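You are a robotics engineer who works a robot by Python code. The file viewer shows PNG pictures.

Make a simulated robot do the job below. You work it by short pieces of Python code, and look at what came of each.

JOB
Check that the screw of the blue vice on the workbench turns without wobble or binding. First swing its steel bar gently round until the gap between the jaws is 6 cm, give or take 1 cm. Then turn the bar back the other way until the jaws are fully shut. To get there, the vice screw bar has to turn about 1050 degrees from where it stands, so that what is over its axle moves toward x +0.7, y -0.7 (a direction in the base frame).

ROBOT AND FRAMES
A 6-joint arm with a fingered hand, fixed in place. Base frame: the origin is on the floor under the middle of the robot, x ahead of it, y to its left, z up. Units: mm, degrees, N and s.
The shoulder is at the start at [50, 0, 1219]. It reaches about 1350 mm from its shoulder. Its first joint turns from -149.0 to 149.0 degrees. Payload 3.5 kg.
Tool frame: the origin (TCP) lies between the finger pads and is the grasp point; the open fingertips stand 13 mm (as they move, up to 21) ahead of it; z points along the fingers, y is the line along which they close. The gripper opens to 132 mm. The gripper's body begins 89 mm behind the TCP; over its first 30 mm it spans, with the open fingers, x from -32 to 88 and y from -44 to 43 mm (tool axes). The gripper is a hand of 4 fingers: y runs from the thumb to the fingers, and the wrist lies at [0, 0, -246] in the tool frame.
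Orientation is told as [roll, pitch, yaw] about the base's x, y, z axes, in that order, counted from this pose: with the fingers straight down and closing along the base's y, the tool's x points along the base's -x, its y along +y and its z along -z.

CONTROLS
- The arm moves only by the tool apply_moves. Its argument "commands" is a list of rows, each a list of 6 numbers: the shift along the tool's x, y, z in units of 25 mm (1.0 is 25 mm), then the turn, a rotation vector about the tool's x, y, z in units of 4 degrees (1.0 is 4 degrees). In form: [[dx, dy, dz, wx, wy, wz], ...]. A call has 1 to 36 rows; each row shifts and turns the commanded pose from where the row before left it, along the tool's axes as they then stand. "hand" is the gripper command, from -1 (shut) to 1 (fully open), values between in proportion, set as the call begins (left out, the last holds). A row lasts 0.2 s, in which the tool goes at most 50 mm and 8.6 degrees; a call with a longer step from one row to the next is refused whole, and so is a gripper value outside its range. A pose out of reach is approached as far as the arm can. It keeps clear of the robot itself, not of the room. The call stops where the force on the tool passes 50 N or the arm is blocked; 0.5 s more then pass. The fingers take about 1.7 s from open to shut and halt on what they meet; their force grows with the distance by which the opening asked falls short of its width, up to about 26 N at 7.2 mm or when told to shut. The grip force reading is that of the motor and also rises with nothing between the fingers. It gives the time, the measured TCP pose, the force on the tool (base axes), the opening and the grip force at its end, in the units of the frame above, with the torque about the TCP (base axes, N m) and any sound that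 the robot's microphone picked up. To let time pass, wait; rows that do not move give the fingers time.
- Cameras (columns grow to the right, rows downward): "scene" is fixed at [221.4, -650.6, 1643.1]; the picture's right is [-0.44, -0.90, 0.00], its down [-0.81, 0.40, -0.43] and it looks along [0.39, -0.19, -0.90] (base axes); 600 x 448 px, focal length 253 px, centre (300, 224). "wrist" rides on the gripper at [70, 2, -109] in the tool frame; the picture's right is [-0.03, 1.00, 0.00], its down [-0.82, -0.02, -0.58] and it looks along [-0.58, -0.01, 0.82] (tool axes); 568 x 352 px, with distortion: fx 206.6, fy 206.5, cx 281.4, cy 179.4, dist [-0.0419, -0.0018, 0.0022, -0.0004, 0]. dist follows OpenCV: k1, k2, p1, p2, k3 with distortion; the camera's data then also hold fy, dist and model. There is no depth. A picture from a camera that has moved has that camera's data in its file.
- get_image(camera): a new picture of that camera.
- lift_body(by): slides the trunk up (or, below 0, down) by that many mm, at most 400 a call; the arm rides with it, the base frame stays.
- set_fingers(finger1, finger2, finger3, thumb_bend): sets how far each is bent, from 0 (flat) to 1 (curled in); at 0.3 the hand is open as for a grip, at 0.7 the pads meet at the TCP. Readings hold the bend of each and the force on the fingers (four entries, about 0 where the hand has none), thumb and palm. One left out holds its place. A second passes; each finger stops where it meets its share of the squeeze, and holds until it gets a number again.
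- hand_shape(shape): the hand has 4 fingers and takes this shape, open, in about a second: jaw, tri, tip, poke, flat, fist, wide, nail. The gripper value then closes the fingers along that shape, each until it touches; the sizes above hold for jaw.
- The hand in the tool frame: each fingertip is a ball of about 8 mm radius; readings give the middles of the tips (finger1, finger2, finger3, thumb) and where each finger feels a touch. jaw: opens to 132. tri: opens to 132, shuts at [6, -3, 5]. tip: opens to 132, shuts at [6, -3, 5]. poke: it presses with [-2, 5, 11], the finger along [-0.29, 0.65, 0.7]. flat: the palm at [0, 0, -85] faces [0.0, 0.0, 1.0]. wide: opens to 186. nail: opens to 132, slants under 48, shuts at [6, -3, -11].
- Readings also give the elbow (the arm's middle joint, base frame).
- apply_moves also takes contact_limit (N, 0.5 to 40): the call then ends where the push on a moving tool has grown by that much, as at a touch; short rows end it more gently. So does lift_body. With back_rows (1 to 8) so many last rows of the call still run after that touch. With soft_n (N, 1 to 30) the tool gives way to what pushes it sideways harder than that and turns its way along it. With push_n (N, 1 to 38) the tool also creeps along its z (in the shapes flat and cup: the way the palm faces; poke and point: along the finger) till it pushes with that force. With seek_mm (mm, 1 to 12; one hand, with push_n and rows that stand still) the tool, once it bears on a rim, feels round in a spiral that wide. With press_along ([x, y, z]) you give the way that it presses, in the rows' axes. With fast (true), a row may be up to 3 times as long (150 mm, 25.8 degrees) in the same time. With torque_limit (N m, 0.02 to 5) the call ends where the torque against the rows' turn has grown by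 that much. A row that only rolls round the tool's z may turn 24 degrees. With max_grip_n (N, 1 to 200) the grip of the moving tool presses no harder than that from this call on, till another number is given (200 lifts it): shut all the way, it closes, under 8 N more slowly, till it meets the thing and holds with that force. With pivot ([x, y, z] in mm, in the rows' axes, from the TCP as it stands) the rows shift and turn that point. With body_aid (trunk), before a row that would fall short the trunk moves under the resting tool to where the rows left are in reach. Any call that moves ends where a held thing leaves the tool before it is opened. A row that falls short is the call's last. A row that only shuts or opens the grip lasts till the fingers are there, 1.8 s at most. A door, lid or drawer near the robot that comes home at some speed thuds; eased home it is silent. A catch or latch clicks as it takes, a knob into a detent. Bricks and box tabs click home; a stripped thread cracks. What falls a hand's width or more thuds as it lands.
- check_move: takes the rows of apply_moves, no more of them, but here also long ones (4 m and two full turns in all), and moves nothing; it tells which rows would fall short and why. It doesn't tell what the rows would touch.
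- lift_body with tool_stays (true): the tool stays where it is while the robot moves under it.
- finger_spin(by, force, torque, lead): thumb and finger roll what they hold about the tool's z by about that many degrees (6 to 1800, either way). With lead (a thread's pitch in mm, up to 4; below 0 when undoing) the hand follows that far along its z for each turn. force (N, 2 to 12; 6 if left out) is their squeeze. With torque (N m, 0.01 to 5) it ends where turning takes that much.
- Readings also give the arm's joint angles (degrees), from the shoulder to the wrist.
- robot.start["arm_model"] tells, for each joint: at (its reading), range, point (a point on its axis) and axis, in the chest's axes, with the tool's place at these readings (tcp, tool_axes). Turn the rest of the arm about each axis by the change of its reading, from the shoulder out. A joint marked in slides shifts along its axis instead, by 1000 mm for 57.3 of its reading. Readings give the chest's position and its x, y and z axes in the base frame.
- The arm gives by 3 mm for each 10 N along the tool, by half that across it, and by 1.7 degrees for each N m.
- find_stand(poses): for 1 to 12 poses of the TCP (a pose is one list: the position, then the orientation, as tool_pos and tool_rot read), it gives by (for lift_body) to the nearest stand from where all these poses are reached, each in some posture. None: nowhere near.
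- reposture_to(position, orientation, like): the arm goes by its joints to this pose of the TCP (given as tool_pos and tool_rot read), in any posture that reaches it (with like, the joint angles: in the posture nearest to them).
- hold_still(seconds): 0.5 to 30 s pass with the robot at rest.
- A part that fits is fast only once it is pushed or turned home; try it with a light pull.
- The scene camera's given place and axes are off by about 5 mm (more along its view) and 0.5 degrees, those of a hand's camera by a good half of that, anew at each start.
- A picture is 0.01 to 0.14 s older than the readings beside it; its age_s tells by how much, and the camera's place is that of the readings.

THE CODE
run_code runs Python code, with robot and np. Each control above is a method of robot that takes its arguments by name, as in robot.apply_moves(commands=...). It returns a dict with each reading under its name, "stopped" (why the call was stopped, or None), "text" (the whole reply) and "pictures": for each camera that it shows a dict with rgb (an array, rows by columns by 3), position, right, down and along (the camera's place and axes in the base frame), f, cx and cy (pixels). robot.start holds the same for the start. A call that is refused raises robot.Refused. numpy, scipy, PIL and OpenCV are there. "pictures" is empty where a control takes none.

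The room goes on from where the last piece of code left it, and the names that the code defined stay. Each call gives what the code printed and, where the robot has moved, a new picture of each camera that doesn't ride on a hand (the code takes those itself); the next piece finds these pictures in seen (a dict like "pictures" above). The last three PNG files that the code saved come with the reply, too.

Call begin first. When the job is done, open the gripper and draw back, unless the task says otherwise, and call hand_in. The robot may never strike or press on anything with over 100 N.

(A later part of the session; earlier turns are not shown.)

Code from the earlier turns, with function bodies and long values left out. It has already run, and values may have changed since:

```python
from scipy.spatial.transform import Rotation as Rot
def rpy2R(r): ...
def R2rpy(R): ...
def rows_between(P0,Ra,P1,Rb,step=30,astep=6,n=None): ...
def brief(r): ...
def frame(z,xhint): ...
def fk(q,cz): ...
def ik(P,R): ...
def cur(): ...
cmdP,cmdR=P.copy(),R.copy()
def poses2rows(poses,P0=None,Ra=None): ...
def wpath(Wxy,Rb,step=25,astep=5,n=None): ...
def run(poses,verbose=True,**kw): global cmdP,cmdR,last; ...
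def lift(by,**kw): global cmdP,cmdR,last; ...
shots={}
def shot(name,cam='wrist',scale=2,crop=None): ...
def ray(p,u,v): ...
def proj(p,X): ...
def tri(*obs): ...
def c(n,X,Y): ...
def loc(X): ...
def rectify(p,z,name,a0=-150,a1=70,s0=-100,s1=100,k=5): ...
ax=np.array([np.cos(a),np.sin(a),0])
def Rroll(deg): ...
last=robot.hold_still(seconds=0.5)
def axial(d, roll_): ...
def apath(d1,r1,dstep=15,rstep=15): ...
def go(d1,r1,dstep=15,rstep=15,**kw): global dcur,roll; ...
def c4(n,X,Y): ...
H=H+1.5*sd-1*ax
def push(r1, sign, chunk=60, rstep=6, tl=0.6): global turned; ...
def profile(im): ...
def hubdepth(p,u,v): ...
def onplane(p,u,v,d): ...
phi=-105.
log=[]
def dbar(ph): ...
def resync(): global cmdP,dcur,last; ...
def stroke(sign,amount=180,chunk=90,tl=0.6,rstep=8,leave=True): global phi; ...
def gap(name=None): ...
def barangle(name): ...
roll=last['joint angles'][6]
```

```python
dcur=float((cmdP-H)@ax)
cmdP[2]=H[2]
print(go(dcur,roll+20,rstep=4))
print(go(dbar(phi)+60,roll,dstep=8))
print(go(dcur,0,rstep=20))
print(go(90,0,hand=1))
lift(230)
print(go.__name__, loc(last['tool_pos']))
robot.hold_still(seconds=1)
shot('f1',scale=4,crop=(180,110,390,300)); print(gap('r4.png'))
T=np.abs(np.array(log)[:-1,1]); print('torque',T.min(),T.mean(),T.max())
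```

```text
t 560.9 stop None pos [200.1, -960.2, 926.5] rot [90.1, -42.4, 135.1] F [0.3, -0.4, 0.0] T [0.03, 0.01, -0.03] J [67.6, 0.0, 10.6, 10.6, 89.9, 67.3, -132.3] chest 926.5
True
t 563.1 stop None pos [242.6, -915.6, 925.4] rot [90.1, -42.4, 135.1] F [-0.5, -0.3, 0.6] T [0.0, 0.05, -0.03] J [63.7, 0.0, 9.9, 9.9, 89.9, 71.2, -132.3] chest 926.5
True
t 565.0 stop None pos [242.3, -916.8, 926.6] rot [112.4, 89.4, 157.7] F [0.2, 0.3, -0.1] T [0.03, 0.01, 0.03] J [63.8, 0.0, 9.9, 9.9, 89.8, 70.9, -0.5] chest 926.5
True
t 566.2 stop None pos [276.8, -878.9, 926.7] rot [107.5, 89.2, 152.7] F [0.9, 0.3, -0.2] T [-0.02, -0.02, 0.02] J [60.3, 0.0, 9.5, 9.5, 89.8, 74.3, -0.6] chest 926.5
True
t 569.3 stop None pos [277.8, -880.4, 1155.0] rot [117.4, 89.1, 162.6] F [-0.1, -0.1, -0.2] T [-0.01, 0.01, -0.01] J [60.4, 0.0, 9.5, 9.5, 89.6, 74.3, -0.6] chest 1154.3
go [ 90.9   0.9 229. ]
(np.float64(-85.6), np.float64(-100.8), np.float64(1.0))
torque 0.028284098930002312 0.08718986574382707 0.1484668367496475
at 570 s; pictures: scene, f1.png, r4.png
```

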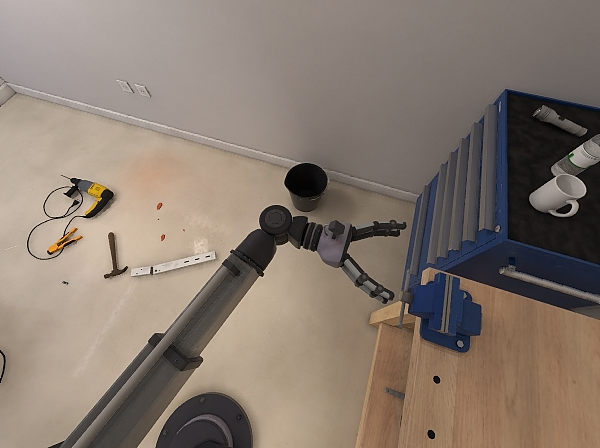

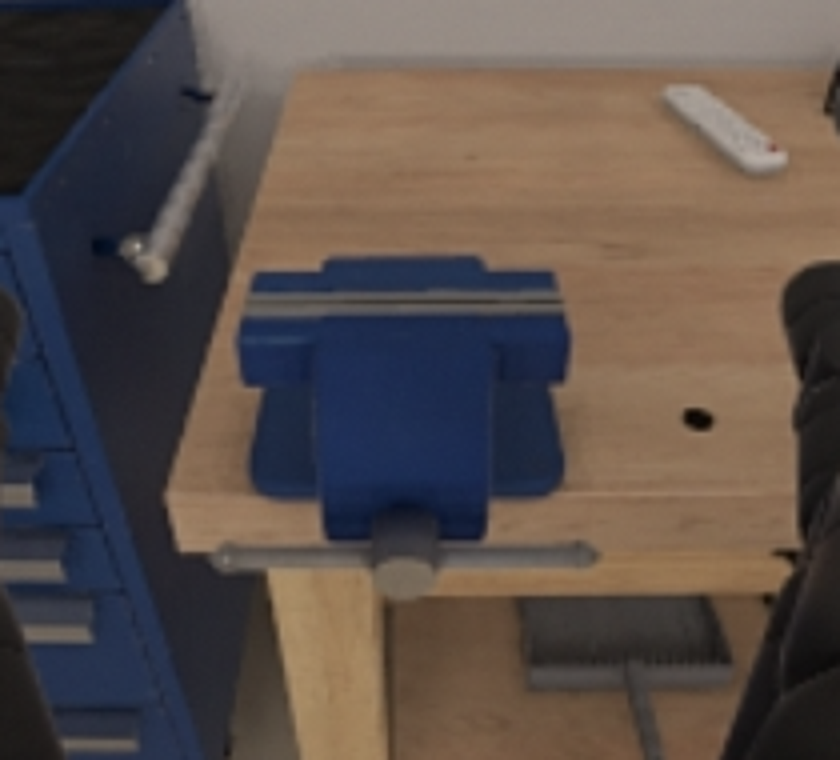

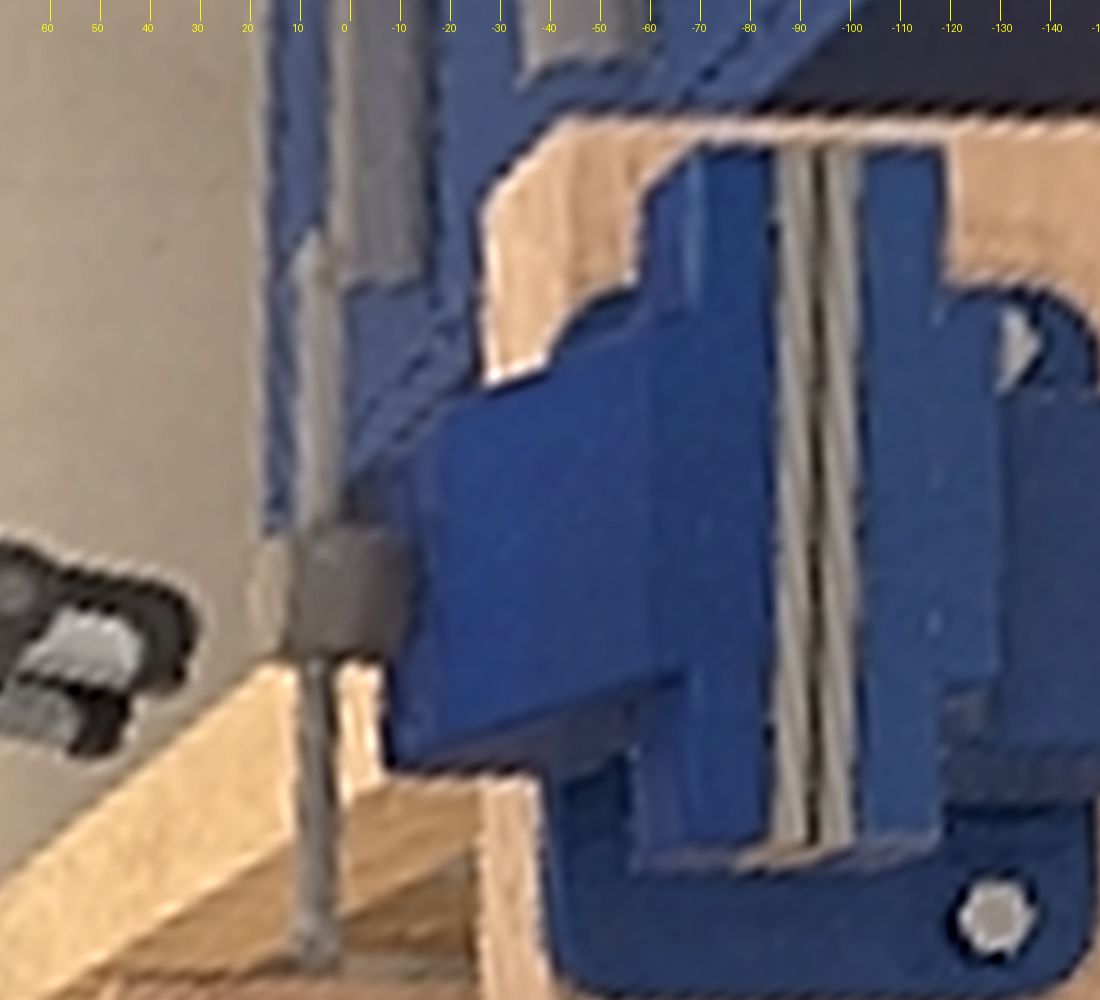

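Request:
hand_in()

```text
Handed in.
```

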